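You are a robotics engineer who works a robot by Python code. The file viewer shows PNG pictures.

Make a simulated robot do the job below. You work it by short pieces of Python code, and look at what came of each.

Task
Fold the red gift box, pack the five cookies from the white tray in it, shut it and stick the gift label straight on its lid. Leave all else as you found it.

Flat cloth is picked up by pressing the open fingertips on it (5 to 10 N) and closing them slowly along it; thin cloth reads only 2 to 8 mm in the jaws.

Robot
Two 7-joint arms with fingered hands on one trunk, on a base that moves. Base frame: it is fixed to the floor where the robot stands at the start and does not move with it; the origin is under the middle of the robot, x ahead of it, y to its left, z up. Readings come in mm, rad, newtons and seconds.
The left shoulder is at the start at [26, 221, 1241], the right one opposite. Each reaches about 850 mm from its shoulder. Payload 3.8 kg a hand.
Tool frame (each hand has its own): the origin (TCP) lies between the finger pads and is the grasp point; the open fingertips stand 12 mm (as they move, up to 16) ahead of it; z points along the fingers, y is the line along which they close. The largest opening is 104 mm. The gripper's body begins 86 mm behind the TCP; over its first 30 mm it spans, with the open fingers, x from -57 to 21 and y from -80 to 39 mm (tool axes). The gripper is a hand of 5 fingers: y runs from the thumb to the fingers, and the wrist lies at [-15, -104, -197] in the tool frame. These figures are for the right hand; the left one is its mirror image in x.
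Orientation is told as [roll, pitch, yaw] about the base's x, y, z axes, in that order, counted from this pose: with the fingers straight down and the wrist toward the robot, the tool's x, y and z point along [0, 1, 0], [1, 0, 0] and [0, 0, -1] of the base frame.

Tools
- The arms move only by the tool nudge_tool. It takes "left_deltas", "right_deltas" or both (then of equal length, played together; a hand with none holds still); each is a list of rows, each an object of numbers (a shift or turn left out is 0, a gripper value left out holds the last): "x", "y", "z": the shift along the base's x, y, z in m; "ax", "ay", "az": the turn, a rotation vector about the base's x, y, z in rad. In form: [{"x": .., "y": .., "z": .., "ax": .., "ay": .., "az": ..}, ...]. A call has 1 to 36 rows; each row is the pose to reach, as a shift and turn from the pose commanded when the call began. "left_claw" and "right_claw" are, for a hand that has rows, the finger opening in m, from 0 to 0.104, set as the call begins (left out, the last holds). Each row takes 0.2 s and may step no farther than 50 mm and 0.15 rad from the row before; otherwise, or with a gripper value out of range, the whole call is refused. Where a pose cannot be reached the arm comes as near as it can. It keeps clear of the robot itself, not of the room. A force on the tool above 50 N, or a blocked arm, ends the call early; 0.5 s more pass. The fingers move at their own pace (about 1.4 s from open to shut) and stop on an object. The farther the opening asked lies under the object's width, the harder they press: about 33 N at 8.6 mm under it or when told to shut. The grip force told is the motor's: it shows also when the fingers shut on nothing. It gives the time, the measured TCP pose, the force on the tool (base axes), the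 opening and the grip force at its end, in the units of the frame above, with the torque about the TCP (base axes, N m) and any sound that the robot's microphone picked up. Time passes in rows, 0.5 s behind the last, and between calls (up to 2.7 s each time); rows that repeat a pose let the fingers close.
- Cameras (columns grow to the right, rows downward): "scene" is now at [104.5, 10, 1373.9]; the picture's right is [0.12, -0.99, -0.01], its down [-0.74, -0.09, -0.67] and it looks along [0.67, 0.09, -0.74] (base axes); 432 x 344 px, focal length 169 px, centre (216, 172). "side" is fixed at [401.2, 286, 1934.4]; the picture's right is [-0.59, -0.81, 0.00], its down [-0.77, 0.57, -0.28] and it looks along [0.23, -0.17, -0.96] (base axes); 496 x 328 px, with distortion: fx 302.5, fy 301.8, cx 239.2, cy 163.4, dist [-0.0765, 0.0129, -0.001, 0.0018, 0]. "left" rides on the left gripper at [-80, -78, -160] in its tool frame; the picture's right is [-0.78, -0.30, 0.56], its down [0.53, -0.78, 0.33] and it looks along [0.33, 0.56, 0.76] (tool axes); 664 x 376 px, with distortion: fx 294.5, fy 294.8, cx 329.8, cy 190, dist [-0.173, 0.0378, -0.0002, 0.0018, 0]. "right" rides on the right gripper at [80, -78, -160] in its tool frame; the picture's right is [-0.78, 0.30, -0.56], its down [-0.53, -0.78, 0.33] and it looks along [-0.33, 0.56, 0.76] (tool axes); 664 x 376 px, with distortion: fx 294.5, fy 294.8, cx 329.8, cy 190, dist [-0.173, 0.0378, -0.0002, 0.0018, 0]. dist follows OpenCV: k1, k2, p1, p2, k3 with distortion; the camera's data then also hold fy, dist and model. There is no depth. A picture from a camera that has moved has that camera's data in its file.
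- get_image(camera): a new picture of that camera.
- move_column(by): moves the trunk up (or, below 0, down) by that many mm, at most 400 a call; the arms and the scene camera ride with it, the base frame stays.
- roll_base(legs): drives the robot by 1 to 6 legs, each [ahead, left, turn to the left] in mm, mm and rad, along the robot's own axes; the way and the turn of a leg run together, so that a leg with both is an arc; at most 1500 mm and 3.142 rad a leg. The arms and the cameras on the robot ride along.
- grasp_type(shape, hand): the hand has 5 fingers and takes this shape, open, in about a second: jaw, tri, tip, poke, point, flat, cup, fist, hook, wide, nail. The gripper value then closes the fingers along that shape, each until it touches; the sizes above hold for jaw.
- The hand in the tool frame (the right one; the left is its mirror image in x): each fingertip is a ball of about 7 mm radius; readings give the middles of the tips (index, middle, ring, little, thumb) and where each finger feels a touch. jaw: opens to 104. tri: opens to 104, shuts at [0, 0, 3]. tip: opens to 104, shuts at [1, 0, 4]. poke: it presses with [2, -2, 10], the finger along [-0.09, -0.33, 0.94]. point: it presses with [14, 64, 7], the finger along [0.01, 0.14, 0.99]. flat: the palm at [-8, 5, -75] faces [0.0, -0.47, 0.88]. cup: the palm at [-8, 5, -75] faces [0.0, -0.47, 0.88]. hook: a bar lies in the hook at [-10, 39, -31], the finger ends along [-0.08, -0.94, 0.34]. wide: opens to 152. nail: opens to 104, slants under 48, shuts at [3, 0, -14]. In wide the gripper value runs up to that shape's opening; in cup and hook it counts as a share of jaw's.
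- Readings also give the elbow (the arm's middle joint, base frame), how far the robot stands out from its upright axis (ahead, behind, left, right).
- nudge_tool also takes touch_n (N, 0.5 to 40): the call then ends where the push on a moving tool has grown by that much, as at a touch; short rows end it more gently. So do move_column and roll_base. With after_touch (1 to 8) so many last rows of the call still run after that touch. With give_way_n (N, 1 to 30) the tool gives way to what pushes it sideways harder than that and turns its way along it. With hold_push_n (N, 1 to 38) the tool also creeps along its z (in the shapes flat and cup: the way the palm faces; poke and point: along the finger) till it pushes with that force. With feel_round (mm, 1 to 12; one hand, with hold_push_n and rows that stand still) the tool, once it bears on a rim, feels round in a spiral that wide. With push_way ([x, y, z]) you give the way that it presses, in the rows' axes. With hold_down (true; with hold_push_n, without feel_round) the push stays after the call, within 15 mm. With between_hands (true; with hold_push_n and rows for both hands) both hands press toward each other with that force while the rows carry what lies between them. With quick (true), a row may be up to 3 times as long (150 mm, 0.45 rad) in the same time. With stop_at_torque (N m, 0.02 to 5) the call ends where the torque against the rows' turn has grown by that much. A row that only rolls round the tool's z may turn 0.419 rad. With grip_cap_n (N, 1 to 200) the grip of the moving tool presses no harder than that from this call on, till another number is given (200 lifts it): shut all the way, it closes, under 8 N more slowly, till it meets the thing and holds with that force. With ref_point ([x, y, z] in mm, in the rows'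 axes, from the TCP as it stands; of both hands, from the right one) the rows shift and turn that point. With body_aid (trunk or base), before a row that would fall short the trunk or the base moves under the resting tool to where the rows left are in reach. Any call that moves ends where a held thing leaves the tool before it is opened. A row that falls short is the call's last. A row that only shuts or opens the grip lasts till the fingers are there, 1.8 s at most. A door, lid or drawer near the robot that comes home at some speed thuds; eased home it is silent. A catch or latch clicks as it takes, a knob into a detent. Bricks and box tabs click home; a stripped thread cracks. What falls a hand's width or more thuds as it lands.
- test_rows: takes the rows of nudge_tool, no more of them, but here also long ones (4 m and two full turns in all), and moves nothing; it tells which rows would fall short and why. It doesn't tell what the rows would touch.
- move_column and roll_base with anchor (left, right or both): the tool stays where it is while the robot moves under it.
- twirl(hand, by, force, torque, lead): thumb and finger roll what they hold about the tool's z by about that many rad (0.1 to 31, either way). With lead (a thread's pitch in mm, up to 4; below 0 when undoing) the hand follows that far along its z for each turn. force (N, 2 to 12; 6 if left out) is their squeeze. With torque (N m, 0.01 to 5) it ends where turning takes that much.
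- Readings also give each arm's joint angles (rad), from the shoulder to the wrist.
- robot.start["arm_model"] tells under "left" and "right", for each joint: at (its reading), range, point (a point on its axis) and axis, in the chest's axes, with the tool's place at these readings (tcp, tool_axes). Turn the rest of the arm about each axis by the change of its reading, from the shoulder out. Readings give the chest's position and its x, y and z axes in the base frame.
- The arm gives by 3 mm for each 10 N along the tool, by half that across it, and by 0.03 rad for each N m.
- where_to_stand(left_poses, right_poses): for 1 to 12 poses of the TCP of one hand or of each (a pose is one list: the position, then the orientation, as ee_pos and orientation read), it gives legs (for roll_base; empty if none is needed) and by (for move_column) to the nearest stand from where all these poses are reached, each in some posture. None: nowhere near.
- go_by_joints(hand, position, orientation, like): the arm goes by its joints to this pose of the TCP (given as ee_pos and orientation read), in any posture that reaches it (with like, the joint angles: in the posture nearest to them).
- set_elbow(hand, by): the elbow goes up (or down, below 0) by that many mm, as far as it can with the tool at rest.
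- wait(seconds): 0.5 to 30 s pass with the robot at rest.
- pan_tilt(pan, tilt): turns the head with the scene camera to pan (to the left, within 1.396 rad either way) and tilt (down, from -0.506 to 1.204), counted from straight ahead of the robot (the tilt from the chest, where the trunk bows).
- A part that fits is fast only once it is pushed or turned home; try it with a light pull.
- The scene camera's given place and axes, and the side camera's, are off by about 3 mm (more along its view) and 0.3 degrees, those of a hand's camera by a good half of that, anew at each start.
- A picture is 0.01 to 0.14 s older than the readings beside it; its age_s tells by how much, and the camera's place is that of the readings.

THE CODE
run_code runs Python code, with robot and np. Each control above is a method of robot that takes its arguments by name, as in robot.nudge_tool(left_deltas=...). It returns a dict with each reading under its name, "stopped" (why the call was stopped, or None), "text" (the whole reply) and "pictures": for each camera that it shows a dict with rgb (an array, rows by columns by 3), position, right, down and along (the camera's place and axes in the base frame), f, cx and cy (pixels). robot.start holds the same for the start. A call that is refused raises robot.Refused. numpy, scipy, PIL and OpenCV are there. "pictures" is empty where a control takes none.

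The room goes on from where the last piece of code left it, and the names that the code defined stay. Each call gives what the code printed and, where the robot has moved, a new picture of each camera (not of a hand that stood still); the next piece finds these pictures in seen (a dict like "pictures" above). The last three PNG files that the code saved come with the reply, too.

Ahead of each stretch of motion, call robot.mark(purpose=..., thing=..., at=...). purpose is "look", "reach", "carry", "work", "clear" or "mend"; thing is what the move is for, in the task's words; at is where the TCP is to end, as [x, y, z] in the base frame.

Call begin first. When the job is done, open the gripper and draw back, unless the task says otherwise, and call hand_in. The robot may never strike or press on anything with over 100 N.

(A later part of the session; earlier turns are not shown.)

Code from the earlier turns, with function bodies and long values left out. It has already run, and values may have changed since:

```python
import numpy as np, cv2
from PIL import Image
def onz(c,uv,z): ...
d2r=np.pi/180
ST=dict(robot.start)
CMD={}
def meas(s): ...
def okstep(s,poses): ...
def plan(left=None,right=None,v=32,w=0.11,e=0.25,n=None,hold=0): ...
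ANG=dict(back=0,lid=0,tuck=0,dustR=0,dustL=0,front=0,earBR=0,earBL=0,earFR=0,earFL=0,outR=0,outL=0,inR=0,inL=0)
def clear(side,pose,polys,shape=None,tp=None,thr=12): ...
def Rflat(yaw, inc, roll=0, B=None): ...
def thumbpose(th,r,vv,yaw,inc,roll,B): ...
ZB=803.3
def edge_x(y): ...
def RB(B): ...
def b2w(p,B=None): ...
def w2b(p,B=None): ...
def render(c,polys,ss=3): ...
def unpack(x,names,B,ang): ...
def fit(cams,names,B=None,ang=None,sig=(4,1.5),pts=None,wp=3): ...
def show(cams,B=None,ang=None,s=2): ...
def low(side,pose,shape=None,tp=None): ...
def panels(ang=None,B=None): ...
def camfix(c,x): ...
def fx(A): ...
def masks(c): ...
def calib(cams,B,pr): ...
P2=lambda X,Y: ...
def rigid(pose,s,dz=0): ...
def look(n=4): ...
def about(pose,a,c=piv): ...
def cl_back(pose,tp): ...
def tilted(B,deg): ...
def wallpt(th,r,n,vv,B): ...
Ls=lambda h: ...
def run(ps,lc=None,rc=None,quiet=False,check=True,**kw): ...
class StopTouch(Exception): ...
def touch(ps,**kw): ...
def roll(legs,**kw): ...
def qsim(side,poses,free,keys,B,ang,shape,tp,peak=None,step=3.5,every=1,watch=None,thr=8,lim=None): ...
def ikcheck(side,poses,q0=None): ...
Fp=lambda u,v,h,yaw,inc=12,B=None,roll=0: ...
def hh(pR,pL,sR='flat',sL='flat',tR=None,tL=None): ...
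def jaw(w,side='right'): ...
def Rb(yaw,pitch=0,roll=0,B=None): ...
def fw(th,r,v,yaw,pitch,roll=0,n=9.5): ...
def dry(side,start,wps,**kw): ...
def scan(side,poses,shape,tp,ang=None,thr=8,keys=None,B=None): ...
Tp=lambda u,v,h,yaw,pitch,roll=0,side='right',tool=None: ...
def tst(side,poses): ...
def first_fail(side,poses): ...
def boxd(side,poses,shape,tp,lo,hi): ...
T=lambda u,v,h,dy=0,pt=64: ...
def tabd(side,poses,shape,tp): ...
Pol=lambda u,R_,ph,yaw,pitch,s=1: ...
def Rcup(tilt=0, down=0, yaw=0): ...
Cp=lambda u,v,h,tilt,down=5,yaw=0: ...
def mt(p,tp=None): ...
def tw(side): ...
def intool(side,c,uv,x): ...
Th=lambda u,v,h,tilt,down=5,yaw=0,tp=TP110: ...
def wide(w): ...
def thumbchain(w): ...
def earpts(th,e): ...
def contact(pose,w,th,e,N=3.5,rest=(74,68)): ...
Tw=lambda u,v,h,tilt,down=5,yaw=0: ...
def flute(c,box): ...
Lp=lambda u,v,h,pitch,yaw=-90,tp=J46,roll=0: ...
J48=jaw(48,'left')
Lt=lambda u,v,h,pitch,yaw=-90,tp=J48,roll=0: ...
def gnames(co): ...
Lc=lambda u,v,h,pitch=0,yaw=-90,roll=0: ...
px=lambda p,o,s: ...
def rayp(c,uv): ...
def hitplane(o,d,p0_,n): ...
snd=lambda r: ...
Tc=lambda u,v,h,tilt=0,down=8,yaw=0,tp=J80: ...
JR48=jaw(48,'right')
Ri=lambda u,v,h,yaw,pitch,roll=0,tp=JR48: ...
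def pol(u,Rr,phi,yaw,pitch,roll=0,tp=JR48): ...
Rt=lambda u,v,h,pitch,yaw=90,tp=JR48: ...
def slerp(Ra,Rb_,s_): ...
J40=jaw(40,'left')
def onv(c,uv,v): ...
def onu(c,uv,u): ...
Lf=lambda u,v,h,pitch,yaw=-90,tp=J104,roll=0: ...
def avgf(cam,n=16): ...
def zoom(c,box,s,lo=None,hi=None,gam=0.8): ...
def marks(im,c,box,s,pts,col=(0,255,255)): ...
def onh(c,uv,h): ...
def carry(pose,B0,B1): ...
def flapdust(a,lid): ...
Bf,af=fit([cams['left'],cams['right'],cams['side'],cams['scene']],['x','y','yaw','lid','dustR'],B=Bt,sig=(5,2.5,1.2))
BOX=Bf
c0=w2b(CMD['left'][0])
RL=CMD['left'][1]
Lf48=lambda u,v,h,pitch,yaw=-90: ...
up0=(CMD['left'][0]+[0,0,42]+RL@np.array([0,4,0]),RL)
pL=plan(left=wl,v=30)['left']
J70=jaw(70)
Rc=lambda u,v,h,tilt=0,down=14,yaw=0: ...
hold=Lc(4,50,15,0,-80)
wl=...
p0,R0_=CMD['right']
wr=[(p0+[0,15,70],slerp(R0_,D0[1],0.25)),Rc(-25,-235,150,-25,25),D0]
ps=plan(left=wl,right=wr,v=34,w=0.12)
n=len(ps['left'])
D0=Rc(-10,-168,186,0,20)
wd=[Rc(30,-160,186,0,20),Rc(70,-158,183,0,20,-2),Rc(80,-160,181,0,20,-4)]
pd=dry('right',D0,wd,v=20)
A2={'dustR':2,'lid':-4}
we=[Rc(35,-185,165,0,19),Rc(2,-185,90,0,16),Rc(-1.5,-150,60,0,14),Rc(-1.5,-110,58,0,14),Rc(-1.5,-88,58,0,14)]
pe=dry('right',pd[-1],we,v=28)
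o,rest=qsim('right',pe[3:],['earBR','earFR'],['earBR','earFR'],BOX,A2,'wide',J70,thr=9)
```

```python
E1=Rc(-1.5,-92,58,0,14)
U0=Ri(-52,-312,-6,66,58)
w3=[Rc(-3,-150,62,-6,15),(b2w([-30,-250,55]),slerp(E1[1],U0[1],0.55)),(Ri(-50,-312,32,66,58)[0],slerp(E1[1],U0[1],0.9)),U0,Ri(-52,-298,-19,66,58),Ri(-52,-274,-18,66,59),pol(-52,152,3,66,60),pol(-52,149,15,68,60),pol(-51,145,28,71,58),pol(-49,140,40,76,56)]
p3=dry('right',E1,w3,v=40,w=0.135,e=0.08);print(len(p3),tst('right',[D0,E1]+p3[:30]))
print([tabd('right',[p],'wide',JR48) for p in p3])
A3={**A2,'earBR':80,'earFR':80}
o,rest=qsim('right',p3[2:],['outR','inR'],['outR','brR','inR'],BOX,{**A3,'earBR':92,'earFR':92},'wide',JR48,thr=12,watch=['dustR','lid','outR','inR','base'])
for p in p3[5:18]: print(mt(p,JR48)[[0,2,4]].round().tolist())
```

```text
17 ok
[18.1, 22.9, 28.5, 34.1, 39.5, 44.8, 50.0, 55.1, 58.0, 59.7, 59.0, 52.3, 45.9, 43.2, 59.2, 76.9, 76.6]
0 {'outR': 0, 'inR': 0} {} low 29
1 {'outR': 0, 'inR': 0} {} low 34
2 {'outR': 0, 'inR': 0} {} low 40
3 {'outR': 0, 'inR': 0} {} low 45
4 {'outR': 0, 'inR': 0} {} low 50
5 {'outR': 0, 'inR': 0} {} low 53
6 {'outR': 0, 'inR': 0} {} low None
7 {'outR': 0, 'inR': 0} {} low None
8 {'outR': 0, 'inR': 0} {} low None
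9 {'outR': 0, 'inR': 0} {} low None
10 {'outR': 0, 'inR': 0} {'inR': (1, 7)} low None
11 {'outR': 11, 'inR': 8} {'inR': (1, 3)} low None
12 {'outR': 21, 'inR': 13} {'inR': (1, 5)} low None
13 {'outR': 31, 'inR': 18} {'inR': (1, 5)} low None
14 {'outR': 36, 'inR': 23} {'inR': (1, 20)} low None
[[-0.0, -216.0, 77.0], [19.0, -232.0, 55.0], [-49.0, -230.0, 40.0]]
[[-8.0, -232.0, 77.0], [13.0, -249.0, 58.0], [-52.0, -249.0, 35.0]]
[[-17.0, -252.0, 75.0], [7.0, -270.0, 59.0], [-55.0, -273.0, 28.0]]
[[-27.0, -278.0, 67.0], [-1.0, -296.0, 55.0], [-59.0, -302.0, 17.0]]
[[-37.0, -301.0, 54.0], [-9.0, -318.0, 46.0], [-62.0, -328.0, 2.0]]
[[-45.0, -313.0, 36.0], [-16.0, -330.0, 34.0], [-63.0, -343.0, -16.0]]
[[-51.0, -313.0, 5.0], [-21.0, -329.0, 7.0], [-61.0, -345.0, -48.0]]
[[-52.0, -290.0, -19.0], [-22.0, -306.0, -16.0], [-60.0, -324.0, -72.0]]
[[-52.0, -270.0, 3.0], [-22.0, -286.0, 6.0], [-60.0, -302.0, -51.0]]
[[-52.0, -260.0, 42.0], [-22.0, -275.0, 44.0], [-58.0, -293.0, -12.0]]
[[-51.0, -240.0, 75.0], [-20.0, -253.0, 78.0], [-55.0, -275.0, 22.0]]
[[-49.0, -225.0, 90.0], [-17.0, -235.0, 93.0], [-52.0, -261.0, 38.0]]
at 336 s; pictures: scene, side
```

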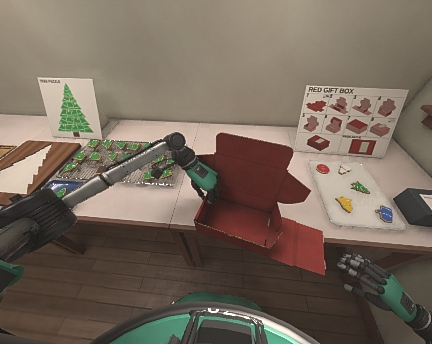

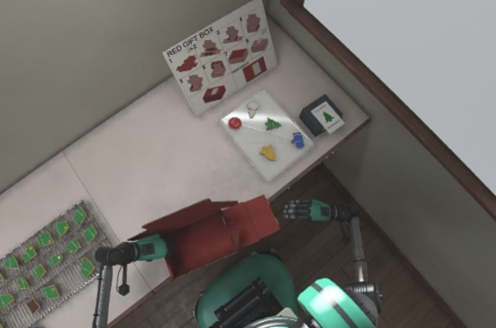

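```python
Ri7=lambda u,v,h,yaw,pitch:Ri(u,v,h,yaw,pitch,tp=J70)
pol7=lambda u,R_,ph,yaw,pitch:pol(u,R_,ph,yaw,pitch,tp=J70)
U0=Ri7(-50,-316,-8,66,60)
w3=[Rc(-3,-150,62,-6,15),(b2w([-32,-255,56]),slerp(E1[1],U0[1],0.58)),(Ri7(-50,-316,34,66,60)[0],slerp(E1[1],U0[1],0.92)),U0,Ri7(-50,-308,-27,66,61),Ri7(-50,-288,-31,66,62),Ri7(-50,-272,-22,66,62),pol7(-50,151,2,66,62),pol7(-50,148,15,68,62),pol7(-49,144,28,71,60),pol7(-47,139,40,76,58)]
p3a=dry('right',E1,w3[:5],v=42,w=0.135,e=0.05);p3b=dry('right',w3[4],w3[5:],v=22,w=0.1,e=0.05);p3=p3a+p3b
print(len(p3a),len(p3),tst('right',[D0,E1]+p3[:30]))
print([tabd('right',[p],'wide',J70) for p in p3])
o,rest=qsim('right',p3[4:],['outR','inR'],['outR','brR','inR'],BOX,{**A3,'earBR':92,'earFR':92},'wide',J70,thr=12,watch=['dustR','lid','outR','inR','base'])
for p in p3[8:]: print(mt(p,J70)[[0,2,4]].round().tolist())
a3=o[-1]
w4=[pol(-38,130,52,86,62),Rt(-14,-205,64,58),Rt(-6,-178,71,56),Rt(0,-152,75,55),Rt(2,-130,73,52),Rt(2,-129,68,44),Rt(2,-127.5,69,35),Rt(2,-127,68,24),Rt(2,-126.5,62,12),Rt(2,-126.5,48,6),Rt(2,-126.5,24,4)]
p4=dry('right',p3[-1],w4,v=18,w=0.08);print(len(p4),tst('right',[D0,E1]+p4[:33]))
tp4=[jaw(max(48,70-15*(i+1))) for i in range(len(p4))]
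o4,rest=qsim('right',p4,['outR','inR'],['outR','brR','inR'],BOX,a3,'wide',tp4,thr=12,watch=['dustR','lid','outR','inR','base','earFR','earBR','front','back'])
print('hh',[hh(p,hold,'wide','jaw',t,J40)[0] for p,t in zip(p4,tp4)])
print('flap-L',[min([99]+[v[0] for v in clear('left',hold,{'i':panels(a)['inR']},'jaw',J40,60).values()]) for a in o4])
```

```text
13 21 ok
[20.6, 26.2, 33.2, 40.1, 46.8, 53.3, 59.5, 64.8, 66.1, 65.0, 61.7, 52.4, 49.6, 44.7, 40.5, 41.0, 46.6, 56.4, 68.2, 76.1, 71.5]
0 {'outR': 0, 'inR': 0} {} low 44
1 {'outR': 0, 'inR': 0} {} low 53
2 {'outR': 0, 'inR': 0} {} low 60
3 {'outR': 0, 'inR': 0} {} low 64
4 {'outR': 0, 'inR': 0} {} low None
5 {'outR': 0, 'inR': 0} {} low None
6 {'outR': 0, 'inR': 0} {} low None
7 {'outR': 0, 'inR': 0} {} low None
8 {'outR': 0, 'inR': 0} {} low None
9 {'outR': 0, 'inR': 0} {'inR': (11, 6)} low None
10 {'outR': 3, 'inR': 2} {'inR': (1, 5)} low None
11 {'outR': 9, 'inR': 5} {'inR': (1, 5)} low None
12 {'outR': 14, 'inR': 8} {'inR': (1, 5)} low None
13 {'outR': 19, 'inR': 11} {'inR': (1, 5)} low None
14 {'outR': 24, 'inR': 14} {'inR': (1, 5)} low None
15 {'outR': 30, 'inR': 17} {'inR': (1, 6)} low None
16 {'outR': 37, 'inR': 17} {'inR': (1, 9)} low None
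[[-24.0, -279.0, 76.0], [3.0, -296.0, 66.0], [-66.0, -309.0, 8.0]]
[[-36.0, -304.0, 61.0], [-7.0, -321.0, 54.0], [-69.0, -338.0, -10.0]]
[[-44.0, -317.0, 40.0], [-15.0, -334.0, 38.0], [-68.0, -355.0, -32.0]]
[[-49.0, -316.0, 6.0], [-19.0, -332.0, 7.0], [-64.0, -358.0, -68.0]]
[[-50.0, -308.0, -27.0], [-20.0, -324.0, -24.0], [-62.0, -349.0, -101.0]]
[[-50.0, -288.0, -31.0], [-20.0, -304.0, -29.0], [-61.0, -328.0, -106.0]]
[[-50.0, -272.0, -21.0], [-20.0, -288.0, -18.0], [-61.0, -311.0, -95.0]]
[[-50.0, -269.0, -0.0], [-20.0, -285.0, 2.0], [-61.0, -309.0, -75.0]]
[[-50.0, -265.0, 20.0], [-20.0, -281.0, 23.0], [-61.0, -305.0, -54.0]]
[[-50.0, -260.0, 40.0], [-20.0, -275.0, 42.0], [-60.0, -300.0, -34.0]]
[[-50.0, -251.0, 58.0], [-19.0, -264.0, 61.0], [-58.0, -293.0, -15.0]]
[[-49.0, -239.0, 75.0], [-17.0, -251.0, 78.0], [-56.0, -283.0, 2.0]]
[[-47.0, -224.0, 89.0], [-15.0, -234.0, 92.0], [-52.0, -270.0, 18.0]]
24 ok
0 {'outR': 38, 'inR': 17} {'inR': (1, 20)} low None
1 {'outR': 40, 'inR': 18} {'inR': (1, 20)} low 93
2 {'outR': 43, 'inR': 19} {'inR': (1, 9)} low 98
3 {'outR': 48, 'inR': 21} {'inR': (1, 9)} low 98
4 {'outR': 53, 'inR': 23} {'inR': (1, 9)} low 90
5 {'outR': 59, 'inR': 25} {'inR': (1, 24)} low 75
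6 {'outR': 66, 'inR': 27} {'inR': (1, 24)} low 61
7 {'outR': 75, 'inR': 27} {'inR': (1, 24)} low 65
8 {'outR': 82, 'inR': 30} {'inR': (1, 24)} low 69
9 {'outR': 90, 'inR': 35} {'inR': (1, 24)} low 69
10 {'outR': 90, 'inR': 54} {'outR': (4, 69), 'inR': (1, 24), 'earBR': (12, 69)} low 67
11 {'outR': 90, 'inR': 66} {'outR': (4, 69), 'inR': (1, 24), 'earBR': (11, 69)} low 63
12 {'outR': 90, 'inR': 74} {'outR': (4, 69), 'inR': (1, 24), 'earBR': (10, 69)} low 62
13 {'outR': 90, 'inR': 80} {'outR': (3, 69), 'inR': (1, 24), 'earBR': (9, 69)} low 63
14 {'outR': 90, 'inR': 86} {'outR': (2, 69), 'inR': (1, 24), 'earFR': (12, 69), 'earBR': (9, 69)} low 63
15 {'outR': 89, 'inR': 93} {'outR': (1, 69), 'inR': (1, 24), 'earFR': (12, 69), 'earBR': (9, 69)} low 63
16 {'outR': 89, 'inR': 100} {'outR': (1, 69), 'inR': (1, 24), 'earFR': (12, 69), 'earBR': (9, 69)} low 62
17 {'outR': 89, 'inR': 107} {'outR': (1, 69), 'inR': (1, 24), 'earFR': (11, 69), 'earBR': (8, 69)} low 60
18 {'outR': 90, 'inR': 114} {'outR': (1, 69), 'inR': (1, 24), 'earFR': (11, 69), 'earBR': (8, 69)} low 58
19 {'outR': 90, 'inR': 123} {'outR': (1, 69), 'inR': (1, 24), 'earFR': (11, 69), 'earBR': (8, 69)} low 52
20 {'outR': 89, 'inR': 133} {'outR': (1, 69), 'inR': (1, 24), 'earFR': (10, 69), 'earBR': (8, 69)} low 43
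21 {'outR': 89, 'inR': 140} {'outR': (1, 69), 'inR': (1, 24), 'earFR': (10, 69), 'earBR': (8, 69)} low 34
22 {'outR': 90, 'inR': 145} {'outR': (1, 62), 'inR': (1, 24), 'earFR': (10, 69), 'earBR': (8, 69)} low 25
23 {'outR': 90, 'inR': 148} {'outR': (1, 62), 'inR': (1, 24), 'earFR': (10, 69), 'earBR': (8, 69)} low 18
hh [215, 210, 201, 192, 182, 171, 157, 142, 128, 110, 96, 88, 83, 78, 73, 68, 63, 58, 54, 49, 42, 36, 31, 27]
flap-L [99, 99, 99, 99, 99, 99, 99, 99, 99, 99, 99, 99, 51.9, 47.5, 42.3, 37.7, 33.3, 29.1, 28.7, 34.0, 44.5, 52.8, 59.3, 99]
at 336 s; pictures: scene, side
```

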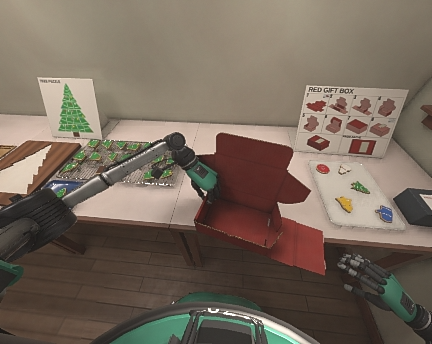

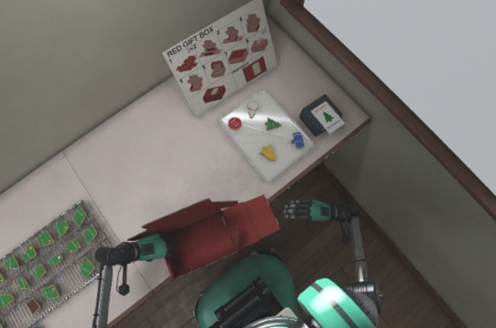

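```python
hold=Lc(4,53,15,0,-80)
wl=[(CMD['left'][0]+[0,0,10]+RL@np.array([-2,4,0]),RL),(CMD['left'][0]+[0,0,38]+RL@np.array([-5,4,0]),RL),Lc(4,82,108,0,-90),Lc(4,55,80,0,-82),hold]
p0,R0_=CMD['right']
wr=[(p0+[0,15,70],slerp(R0_,D0[1],0.25)),Rc(-27,-235,153,-25,25),D0]
ps=plan(left=wl,right=wr,v=34,w=0.12)
# the left hand waits one row for its fingers to open
ps['left']=[CMD['left']]+ps['left'];ps['right']=ps['right']+[ps['right'][-1]]
print(okstep('left',ps['left']),okstep('right',ps['right']))
robot.mark(purpose='reach',thing='red gift box (left hand holds the floor, right hand to the right flaps)',at=hold[0].round().tolist())
r=run(ps,lc=40,rc=70,grip_cap_n=200,quiet=True)
r=run({'left':[CMD['left']]*4},hold_push_n=11,hold_down=True)
cams=look(4)
Bf,af=fit([cams['left'],cams['right'],cams['side'],cams['scene']],['x','y','yaw','lid','dustR'],sig=(3,1.2))
show(cams,Bf,af)
```

```text
True True
t 341.4 stopped: None
  left pos [527.2 435.7 813.8] rpy [0.001, 0.005, -1.63] F [0.0, 0.2, 11.3] M [0.19, 0.09, 0.0] w 40.2 g 0.2 cmd-meas [0. 0. 0.]
   | left_mean force: [-1.02, 0.41, 8.68]
   | left_still pressing with: 11
   | left_touch: [[-10.1, 28.0, 12.3], -, -, -, [-3.9, -31.2, 12.8]]
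   | right_mean force: [0.13, -0.19, 0.03]
   | left joints allow a turn about the tool's z of: [2.443, -2.793]
{'x': 507.9, 'y': 386.7, 'yaw': -13.0, 'lid': 1.8, 'dustR': 21.3}
at 341 s; pictures: scene, right, left, side, left_o.png, right_o.png, fixed_o.png
```

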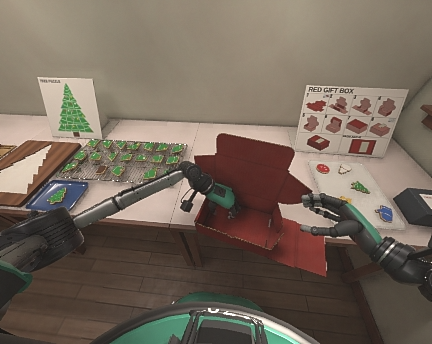

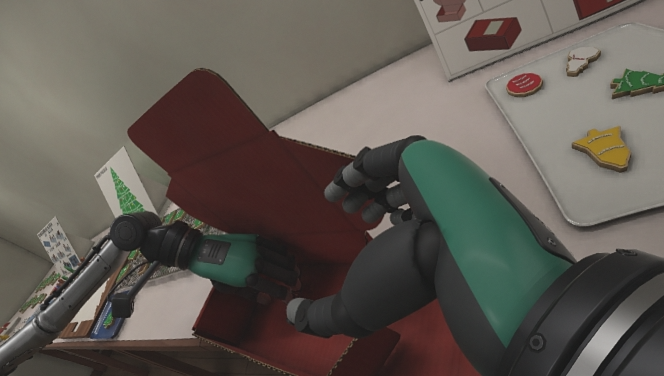

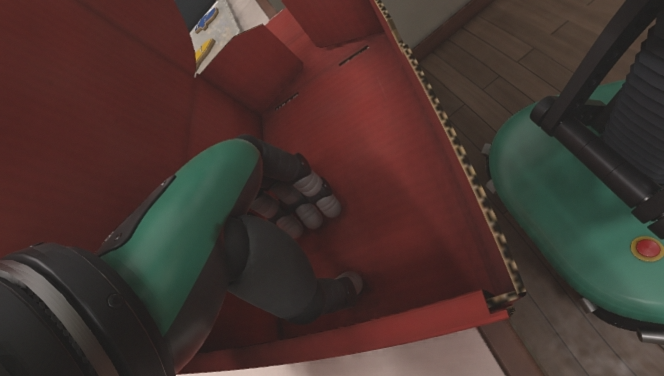

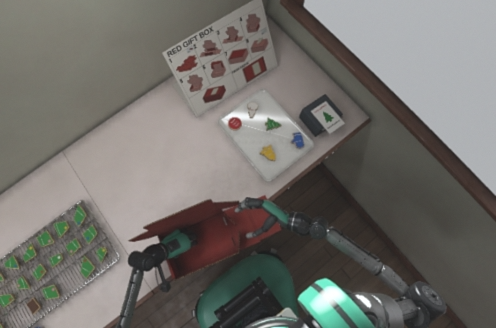

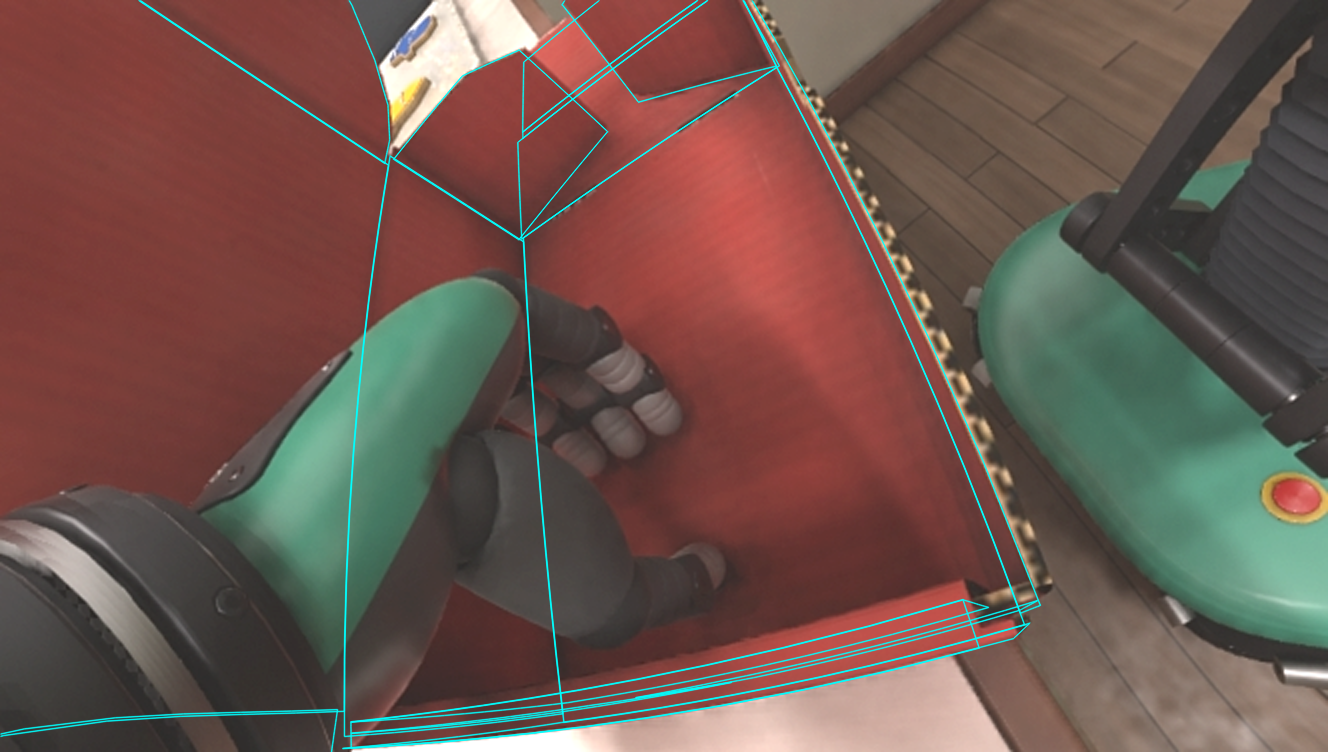

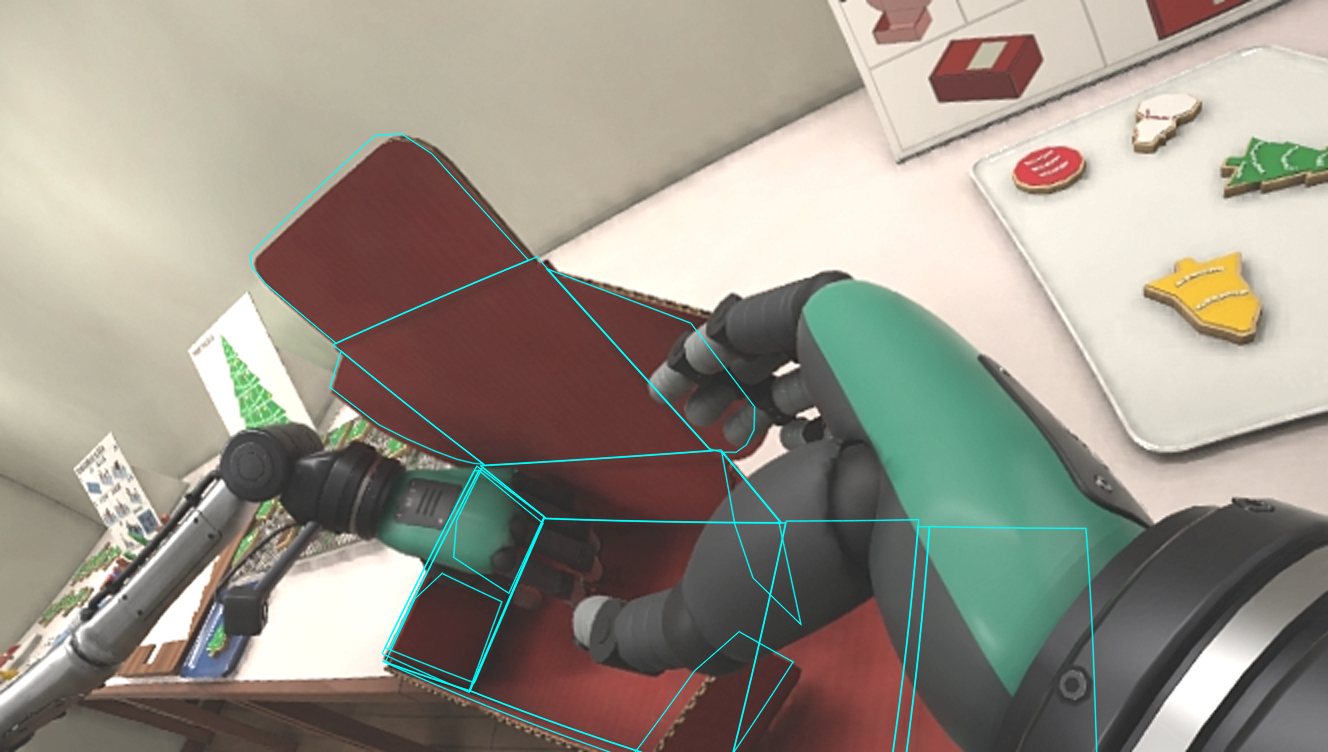

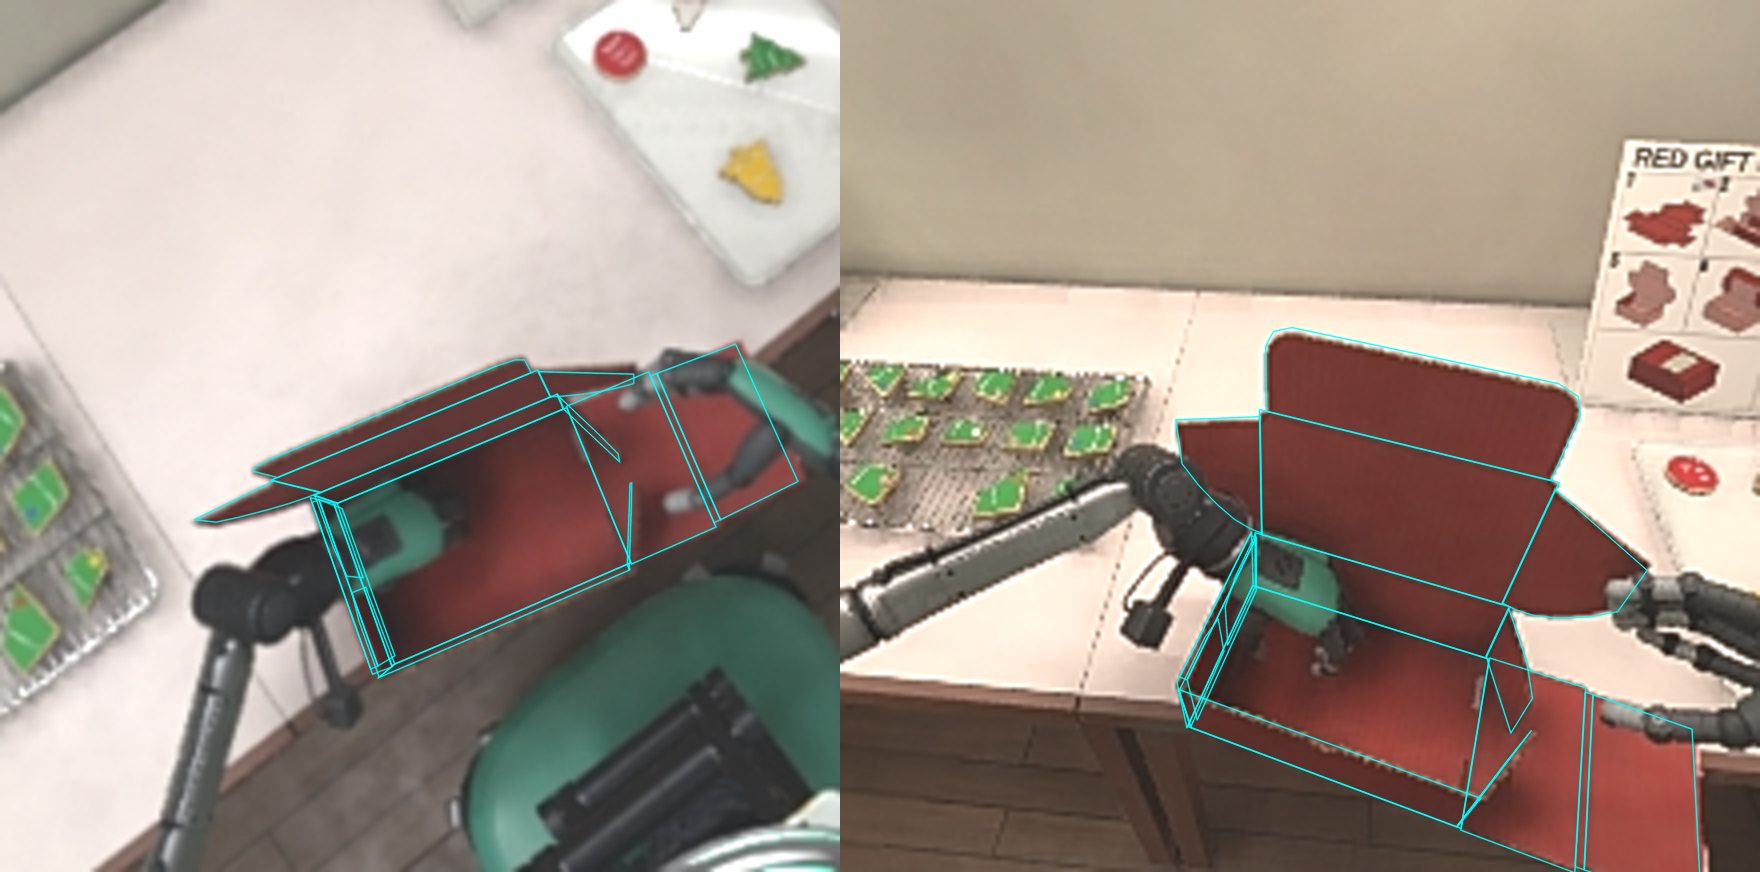

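```python
CK1=avgf('right',6)
BOX={'c':np.array([508.8,385.3,803.3]),'yaw':-13*d2r}
wd=[Rc(30,-161,186,0,20),Rc(70,-159,183,0,20,-2),Rc(80,-161,181,0,20,-4)]
we=[Rc(35,-187,165,0,19),Rc(2,-188,90,0,16),Rc(-1.5,-153,60,0,14),Rc(-1.5,-112,58,0,14),Rc(-1.5,-96,58,0,14)]
pd=plan(right=wd,v=18)['right'];pe=dry('right',pd[-1],we,v=24)
robot.mark(purpose='work',thing='red gift box (right dust flap back, right ears in)',at=pe[-1][0].round().tolist())
r=run({'right':pd+[pd[-1]]+pe})
print(tw('right'),mt(meas('right'),ST['right_fingertips']),ST['left_ft_force'])
cams=look(4)
ANG.update(earBR=130,earFR=130,dustR=3,lid=-5)
Bf,af=fit([cams['left'],cams['right'],cams['side'],cams['scene']],['x','y','yaw','lid','dustR'],sig=(3,1.2))
show(cams,Bf,af)
```

```text
t 345.8 stopped: None
  right pos [488.1 293.8 860.7] rpy [1.327, -0.004, -0.224] F [-0.6, -2.4, -0.2] M [0.01, -0.04, 0.0] w 70.6 g 0.1 cmd-meas [-2.36 -1.7   0.6 ]
   | left_still pressing with: 11
   | left_touch: [[-9.6, 27.9, 11.6], -, -, -, [-4.0, -31.6, 12.2]]
   | right_touch: [[10.3, 44.8, 12.0], -, -, -, [3.5, -47.5, 11.0]]
   | right joints allow a turn about the tool's z of: [0.0, -2.793]
[[45.1, -79.6, 64.7], None, None, None, [-47.1, -82.4, 58.0]] [[  42.4  -88.4   62. ]
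 [  42.8  -92.5   45.8]
 [  42.4 -100.1   32.2]
 [  44.5 -116.5   18.7]
 [ -42.4  -91.4   56.4]] [-0.7, 1.9, 12.3]
{'x': 507.3, 'y': 388.2, 'yaw': -13.3, 'lid': -6.4, 'dustR': -8.7}
at 346 s; pictures: scene, right, side, left_o.png, right_o.png, fixed_o.png
```

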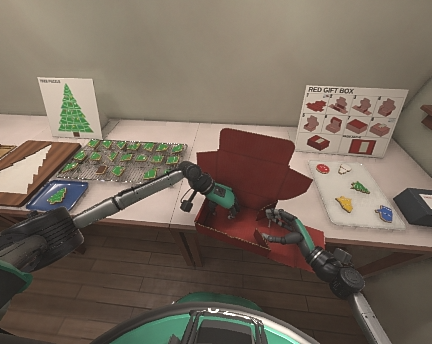

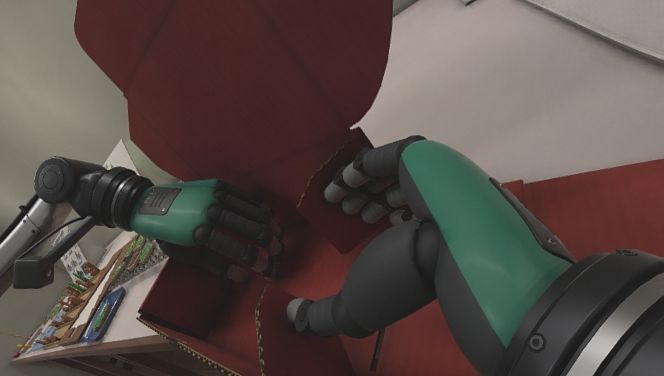

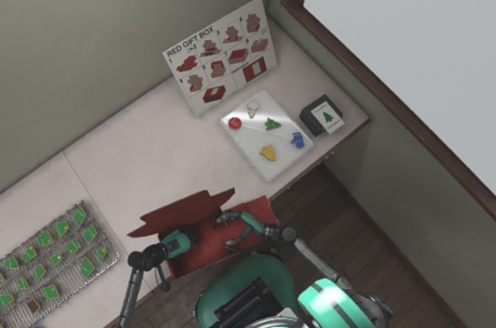

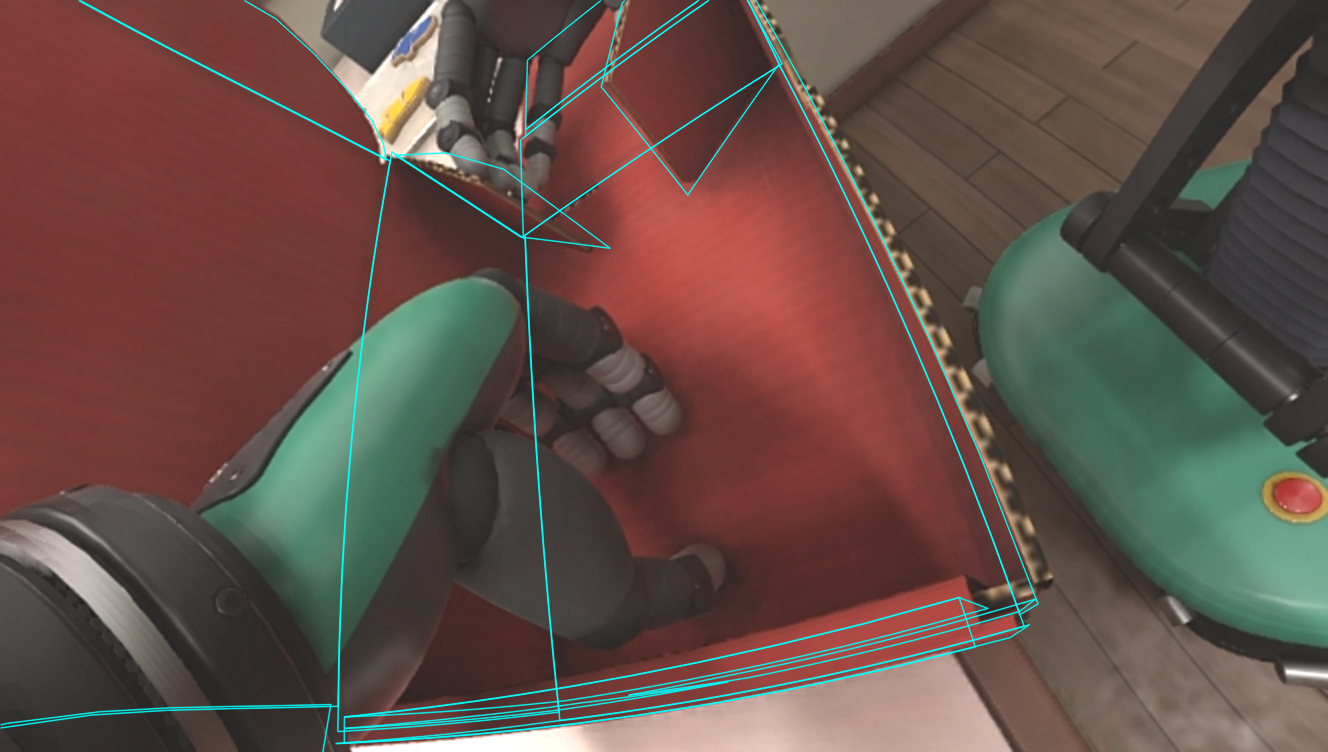

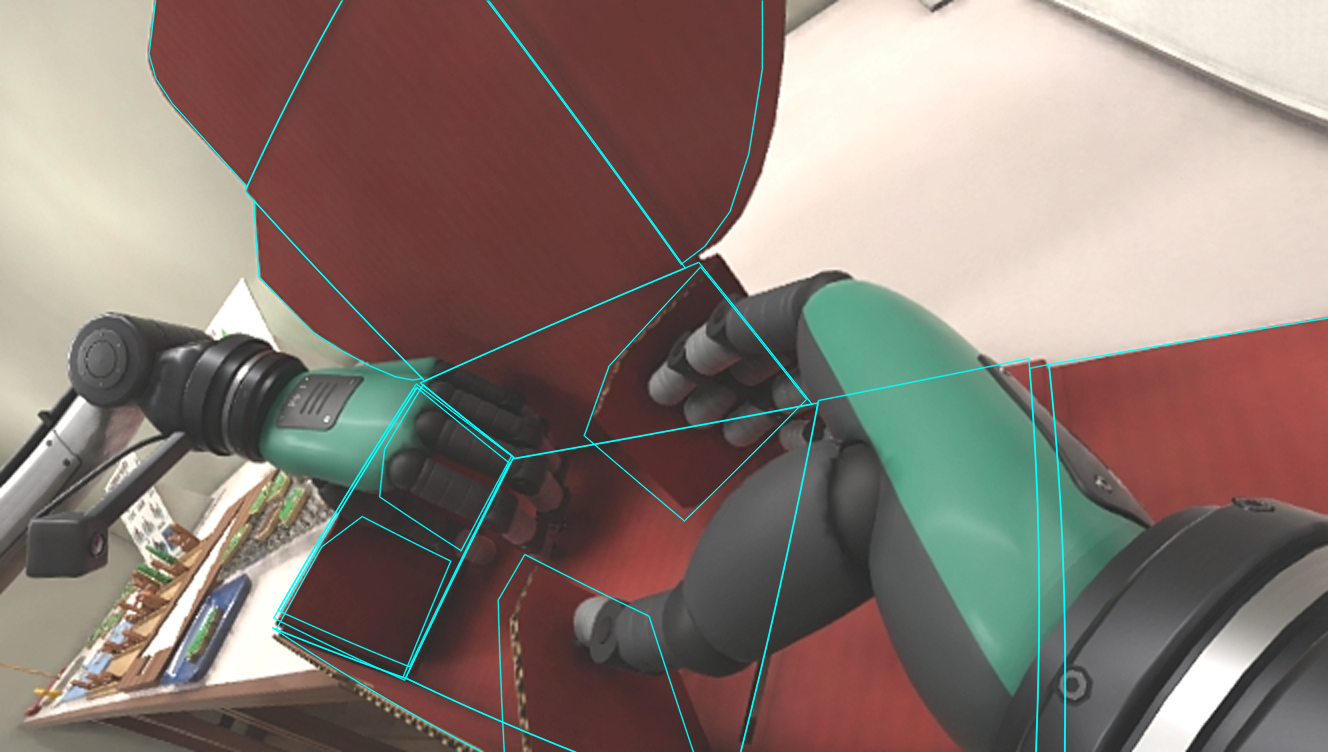

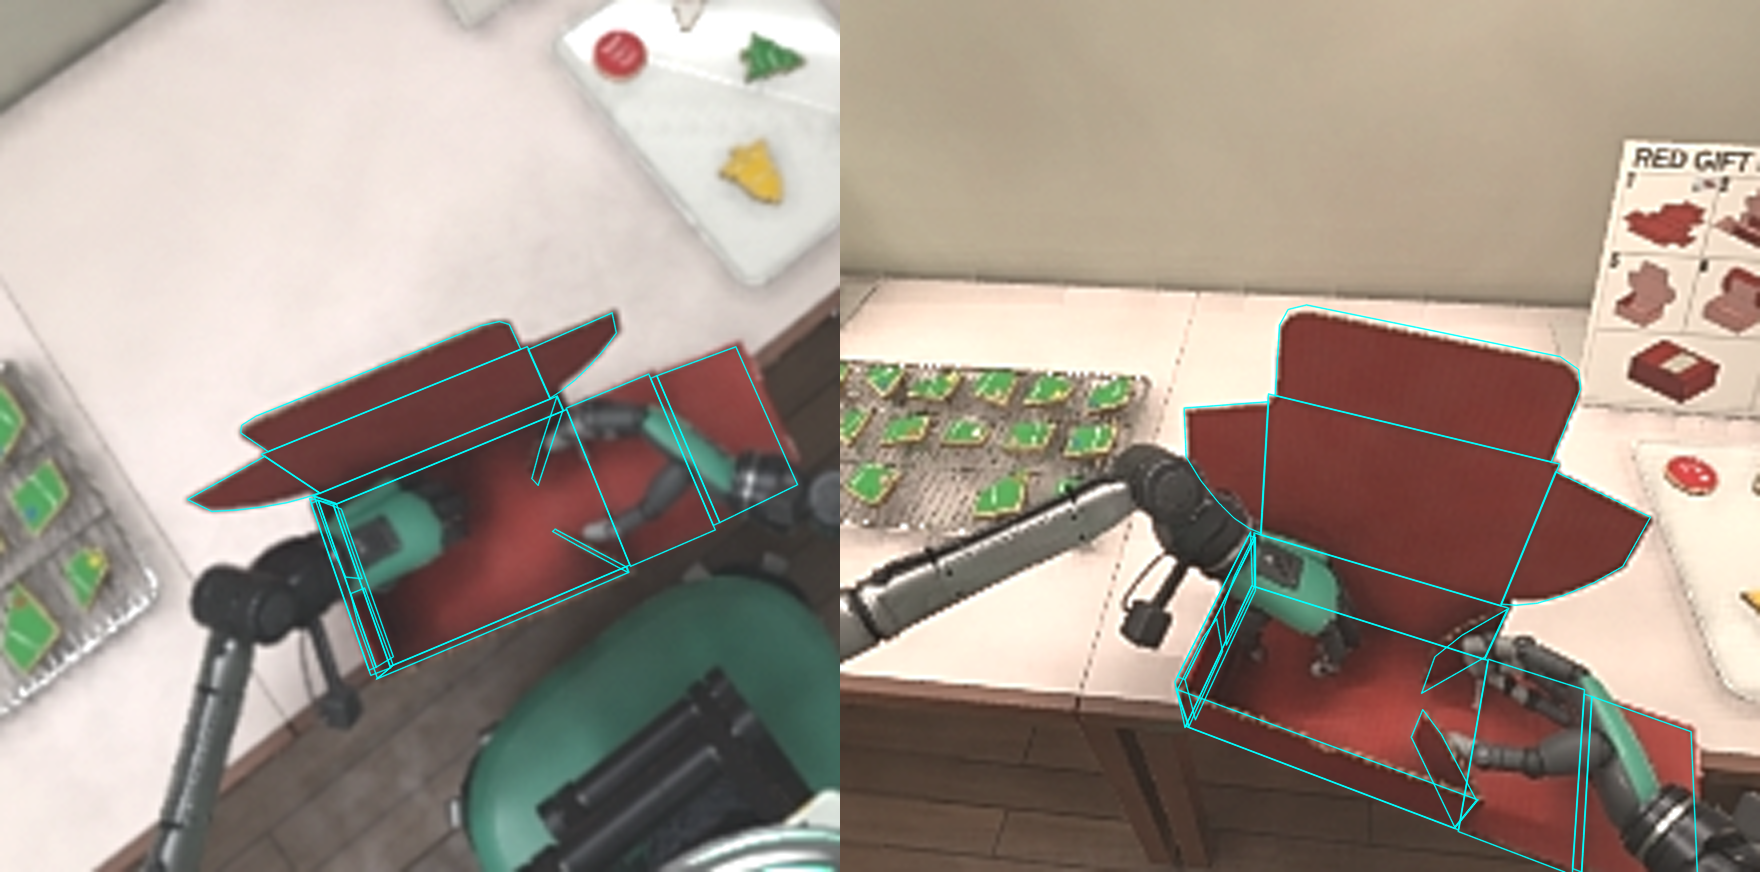

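```python
cr=avgf('right',8);cl=avgf('left',8)
Image.fromarray(zoom(cr,(330,160,560,376),5,10,120)).save('a.png')
Image.fromarray(zoom(cl,(240,0,420,130),7,10,120)).save('b.png')
f=lambda c,ps,h:w2b(onz(c,[px(p,(0,0),2) for p in ps],ZB+h)).round(1).tolist()
print('R step',f(cr,[(1045,360),(1050,366),(1320,320)],1.4),'slot',f(cr,[(757,670),(748,735)],1.4))
print('R back wall top corner',onu(cr,px((718,256),(0,0),2),80.5))
```

```text
R step [[72.3, -206.1, 1.4], [69.2, -207.5, 1.4], [66.1, -280.9, 1.4]] slot [[-37.4, -114.3, 1.4], [-58.2, -116.8, 1.4]]
R back wall top corner [  80.5  -118.35   81.41]
at 346 s; pictures: a.png, b.png
```

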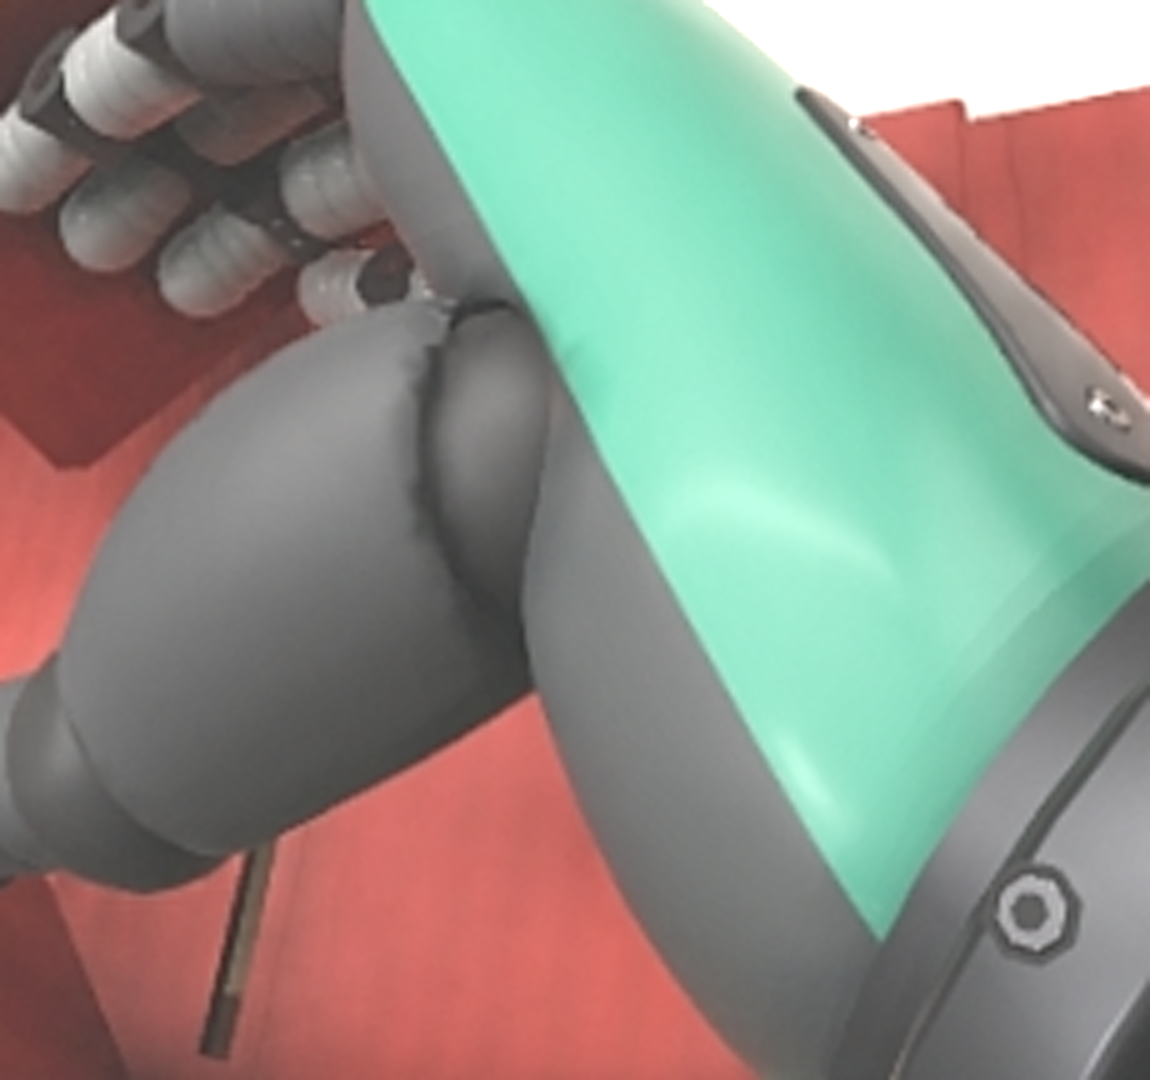

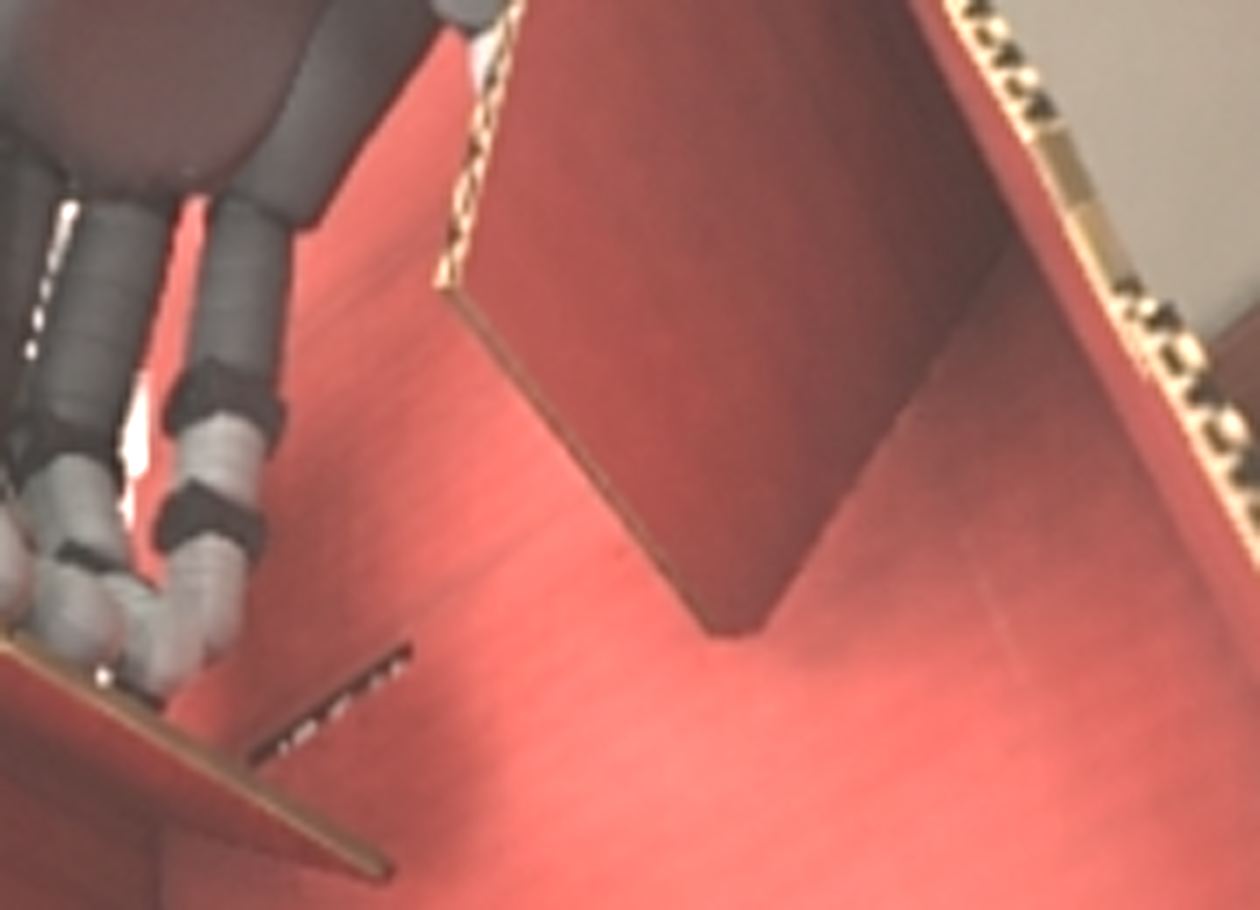

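```python
BOX={'c':b2w([-3,-3.7,0]),'yaw':-13.2*d2r}
E1=CMD['right']
U0=Ri7(-50,-316,-8,66,60)
w3=[Rc(0,-148,62,-6,15),(b2w([-32,-255,56]),slerp(E1[1],U0[1],0.58)),(Ri7(-50,-317,34,66,60)[0],slerp(E1[1],U0[1],0.92)),U0,Ri7(-50,-309,-27,66,61),Ri7(-50,-288,-31,66,62),Ri7(-50,-272,-22,66,62),pol7(-50,151,2,66,62),pol7(-50,148,15,68,62),pol7(-49,144,28,71,60),pol7(-47,139,40,76,58)]
p3a=plan(right=w3[:5],v=42,w=0.135,e=0.05)['right'];p3b=dry('right',w3[4],w3[5:],v=20,w=0.1,e=0.08);p3=p3a+p3b
print(len(p3),okstep('right',p3))
robot.mark(purpose='work',thing='red gift box (roll the right side flap)',at=p3[-1][0].round().tolist())
r=run({'right':p3})
ST['right_touch']=r.get('right_touch',[None]*5)
print(tw('right'),mt(meas('right'),ST['right_fingertips']),ST['left_ft_force'])
cams=look(4)
ANG.update(af);ANG.update(earBR=86,earFR=86,outR=37,inR=17)
Bf,af=fit([cams['left'],cams['right'],cams['side'],cams['scene']],['x','y','yaw','lid','dustR','outR','inR'],sig=(3,1.2))
show(cams,Bf,af)
```

```text
22 True
t 350.7 stopped: None
  right pos [401.9 150.8 858.2] rpy [-0.004, -1.01, 1.096] F [-0.5, -1.9, -0.6] M [0.03, 0.01, -0.05] w 70.8 g 0.1 cmd-meas [ 0.11 -0.81  0.59]
   | left_still pressing with: 11
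   | left_touch: [[-9.9, 26.8, 12.1], [7.2, 25.2, 12.2], -, -, [-4.4, -31.1, 11.9]]
   | right_touch: [[10.7, 42.1, 11.2], -, -, -, -]
   | right joints allow a turn about the tool's z of: [1.571, -1.571]
[[-50.2, -215.5, 84.6], None, None, None, None] [[ -47.4 -223.9   86.3]
 [ -29.8 -226.7   89.7]
 [ -16.8 -233.9   90.5]
 [  -2.7 -247.5   99. ]
 [ -52.3 -268.9   17.2]] [-0.2, -0.1, 12.0]
{'x': 507.4, 'y': 387.2, 'yaw': -12.8, 'lid': -6.6, 'dustR': -5.6, 'outR': 22.5, 'inR': 46.0}
at 351 s; pictures: scene, right, side, left_o.png, right_o.png, fixed_o.png
```

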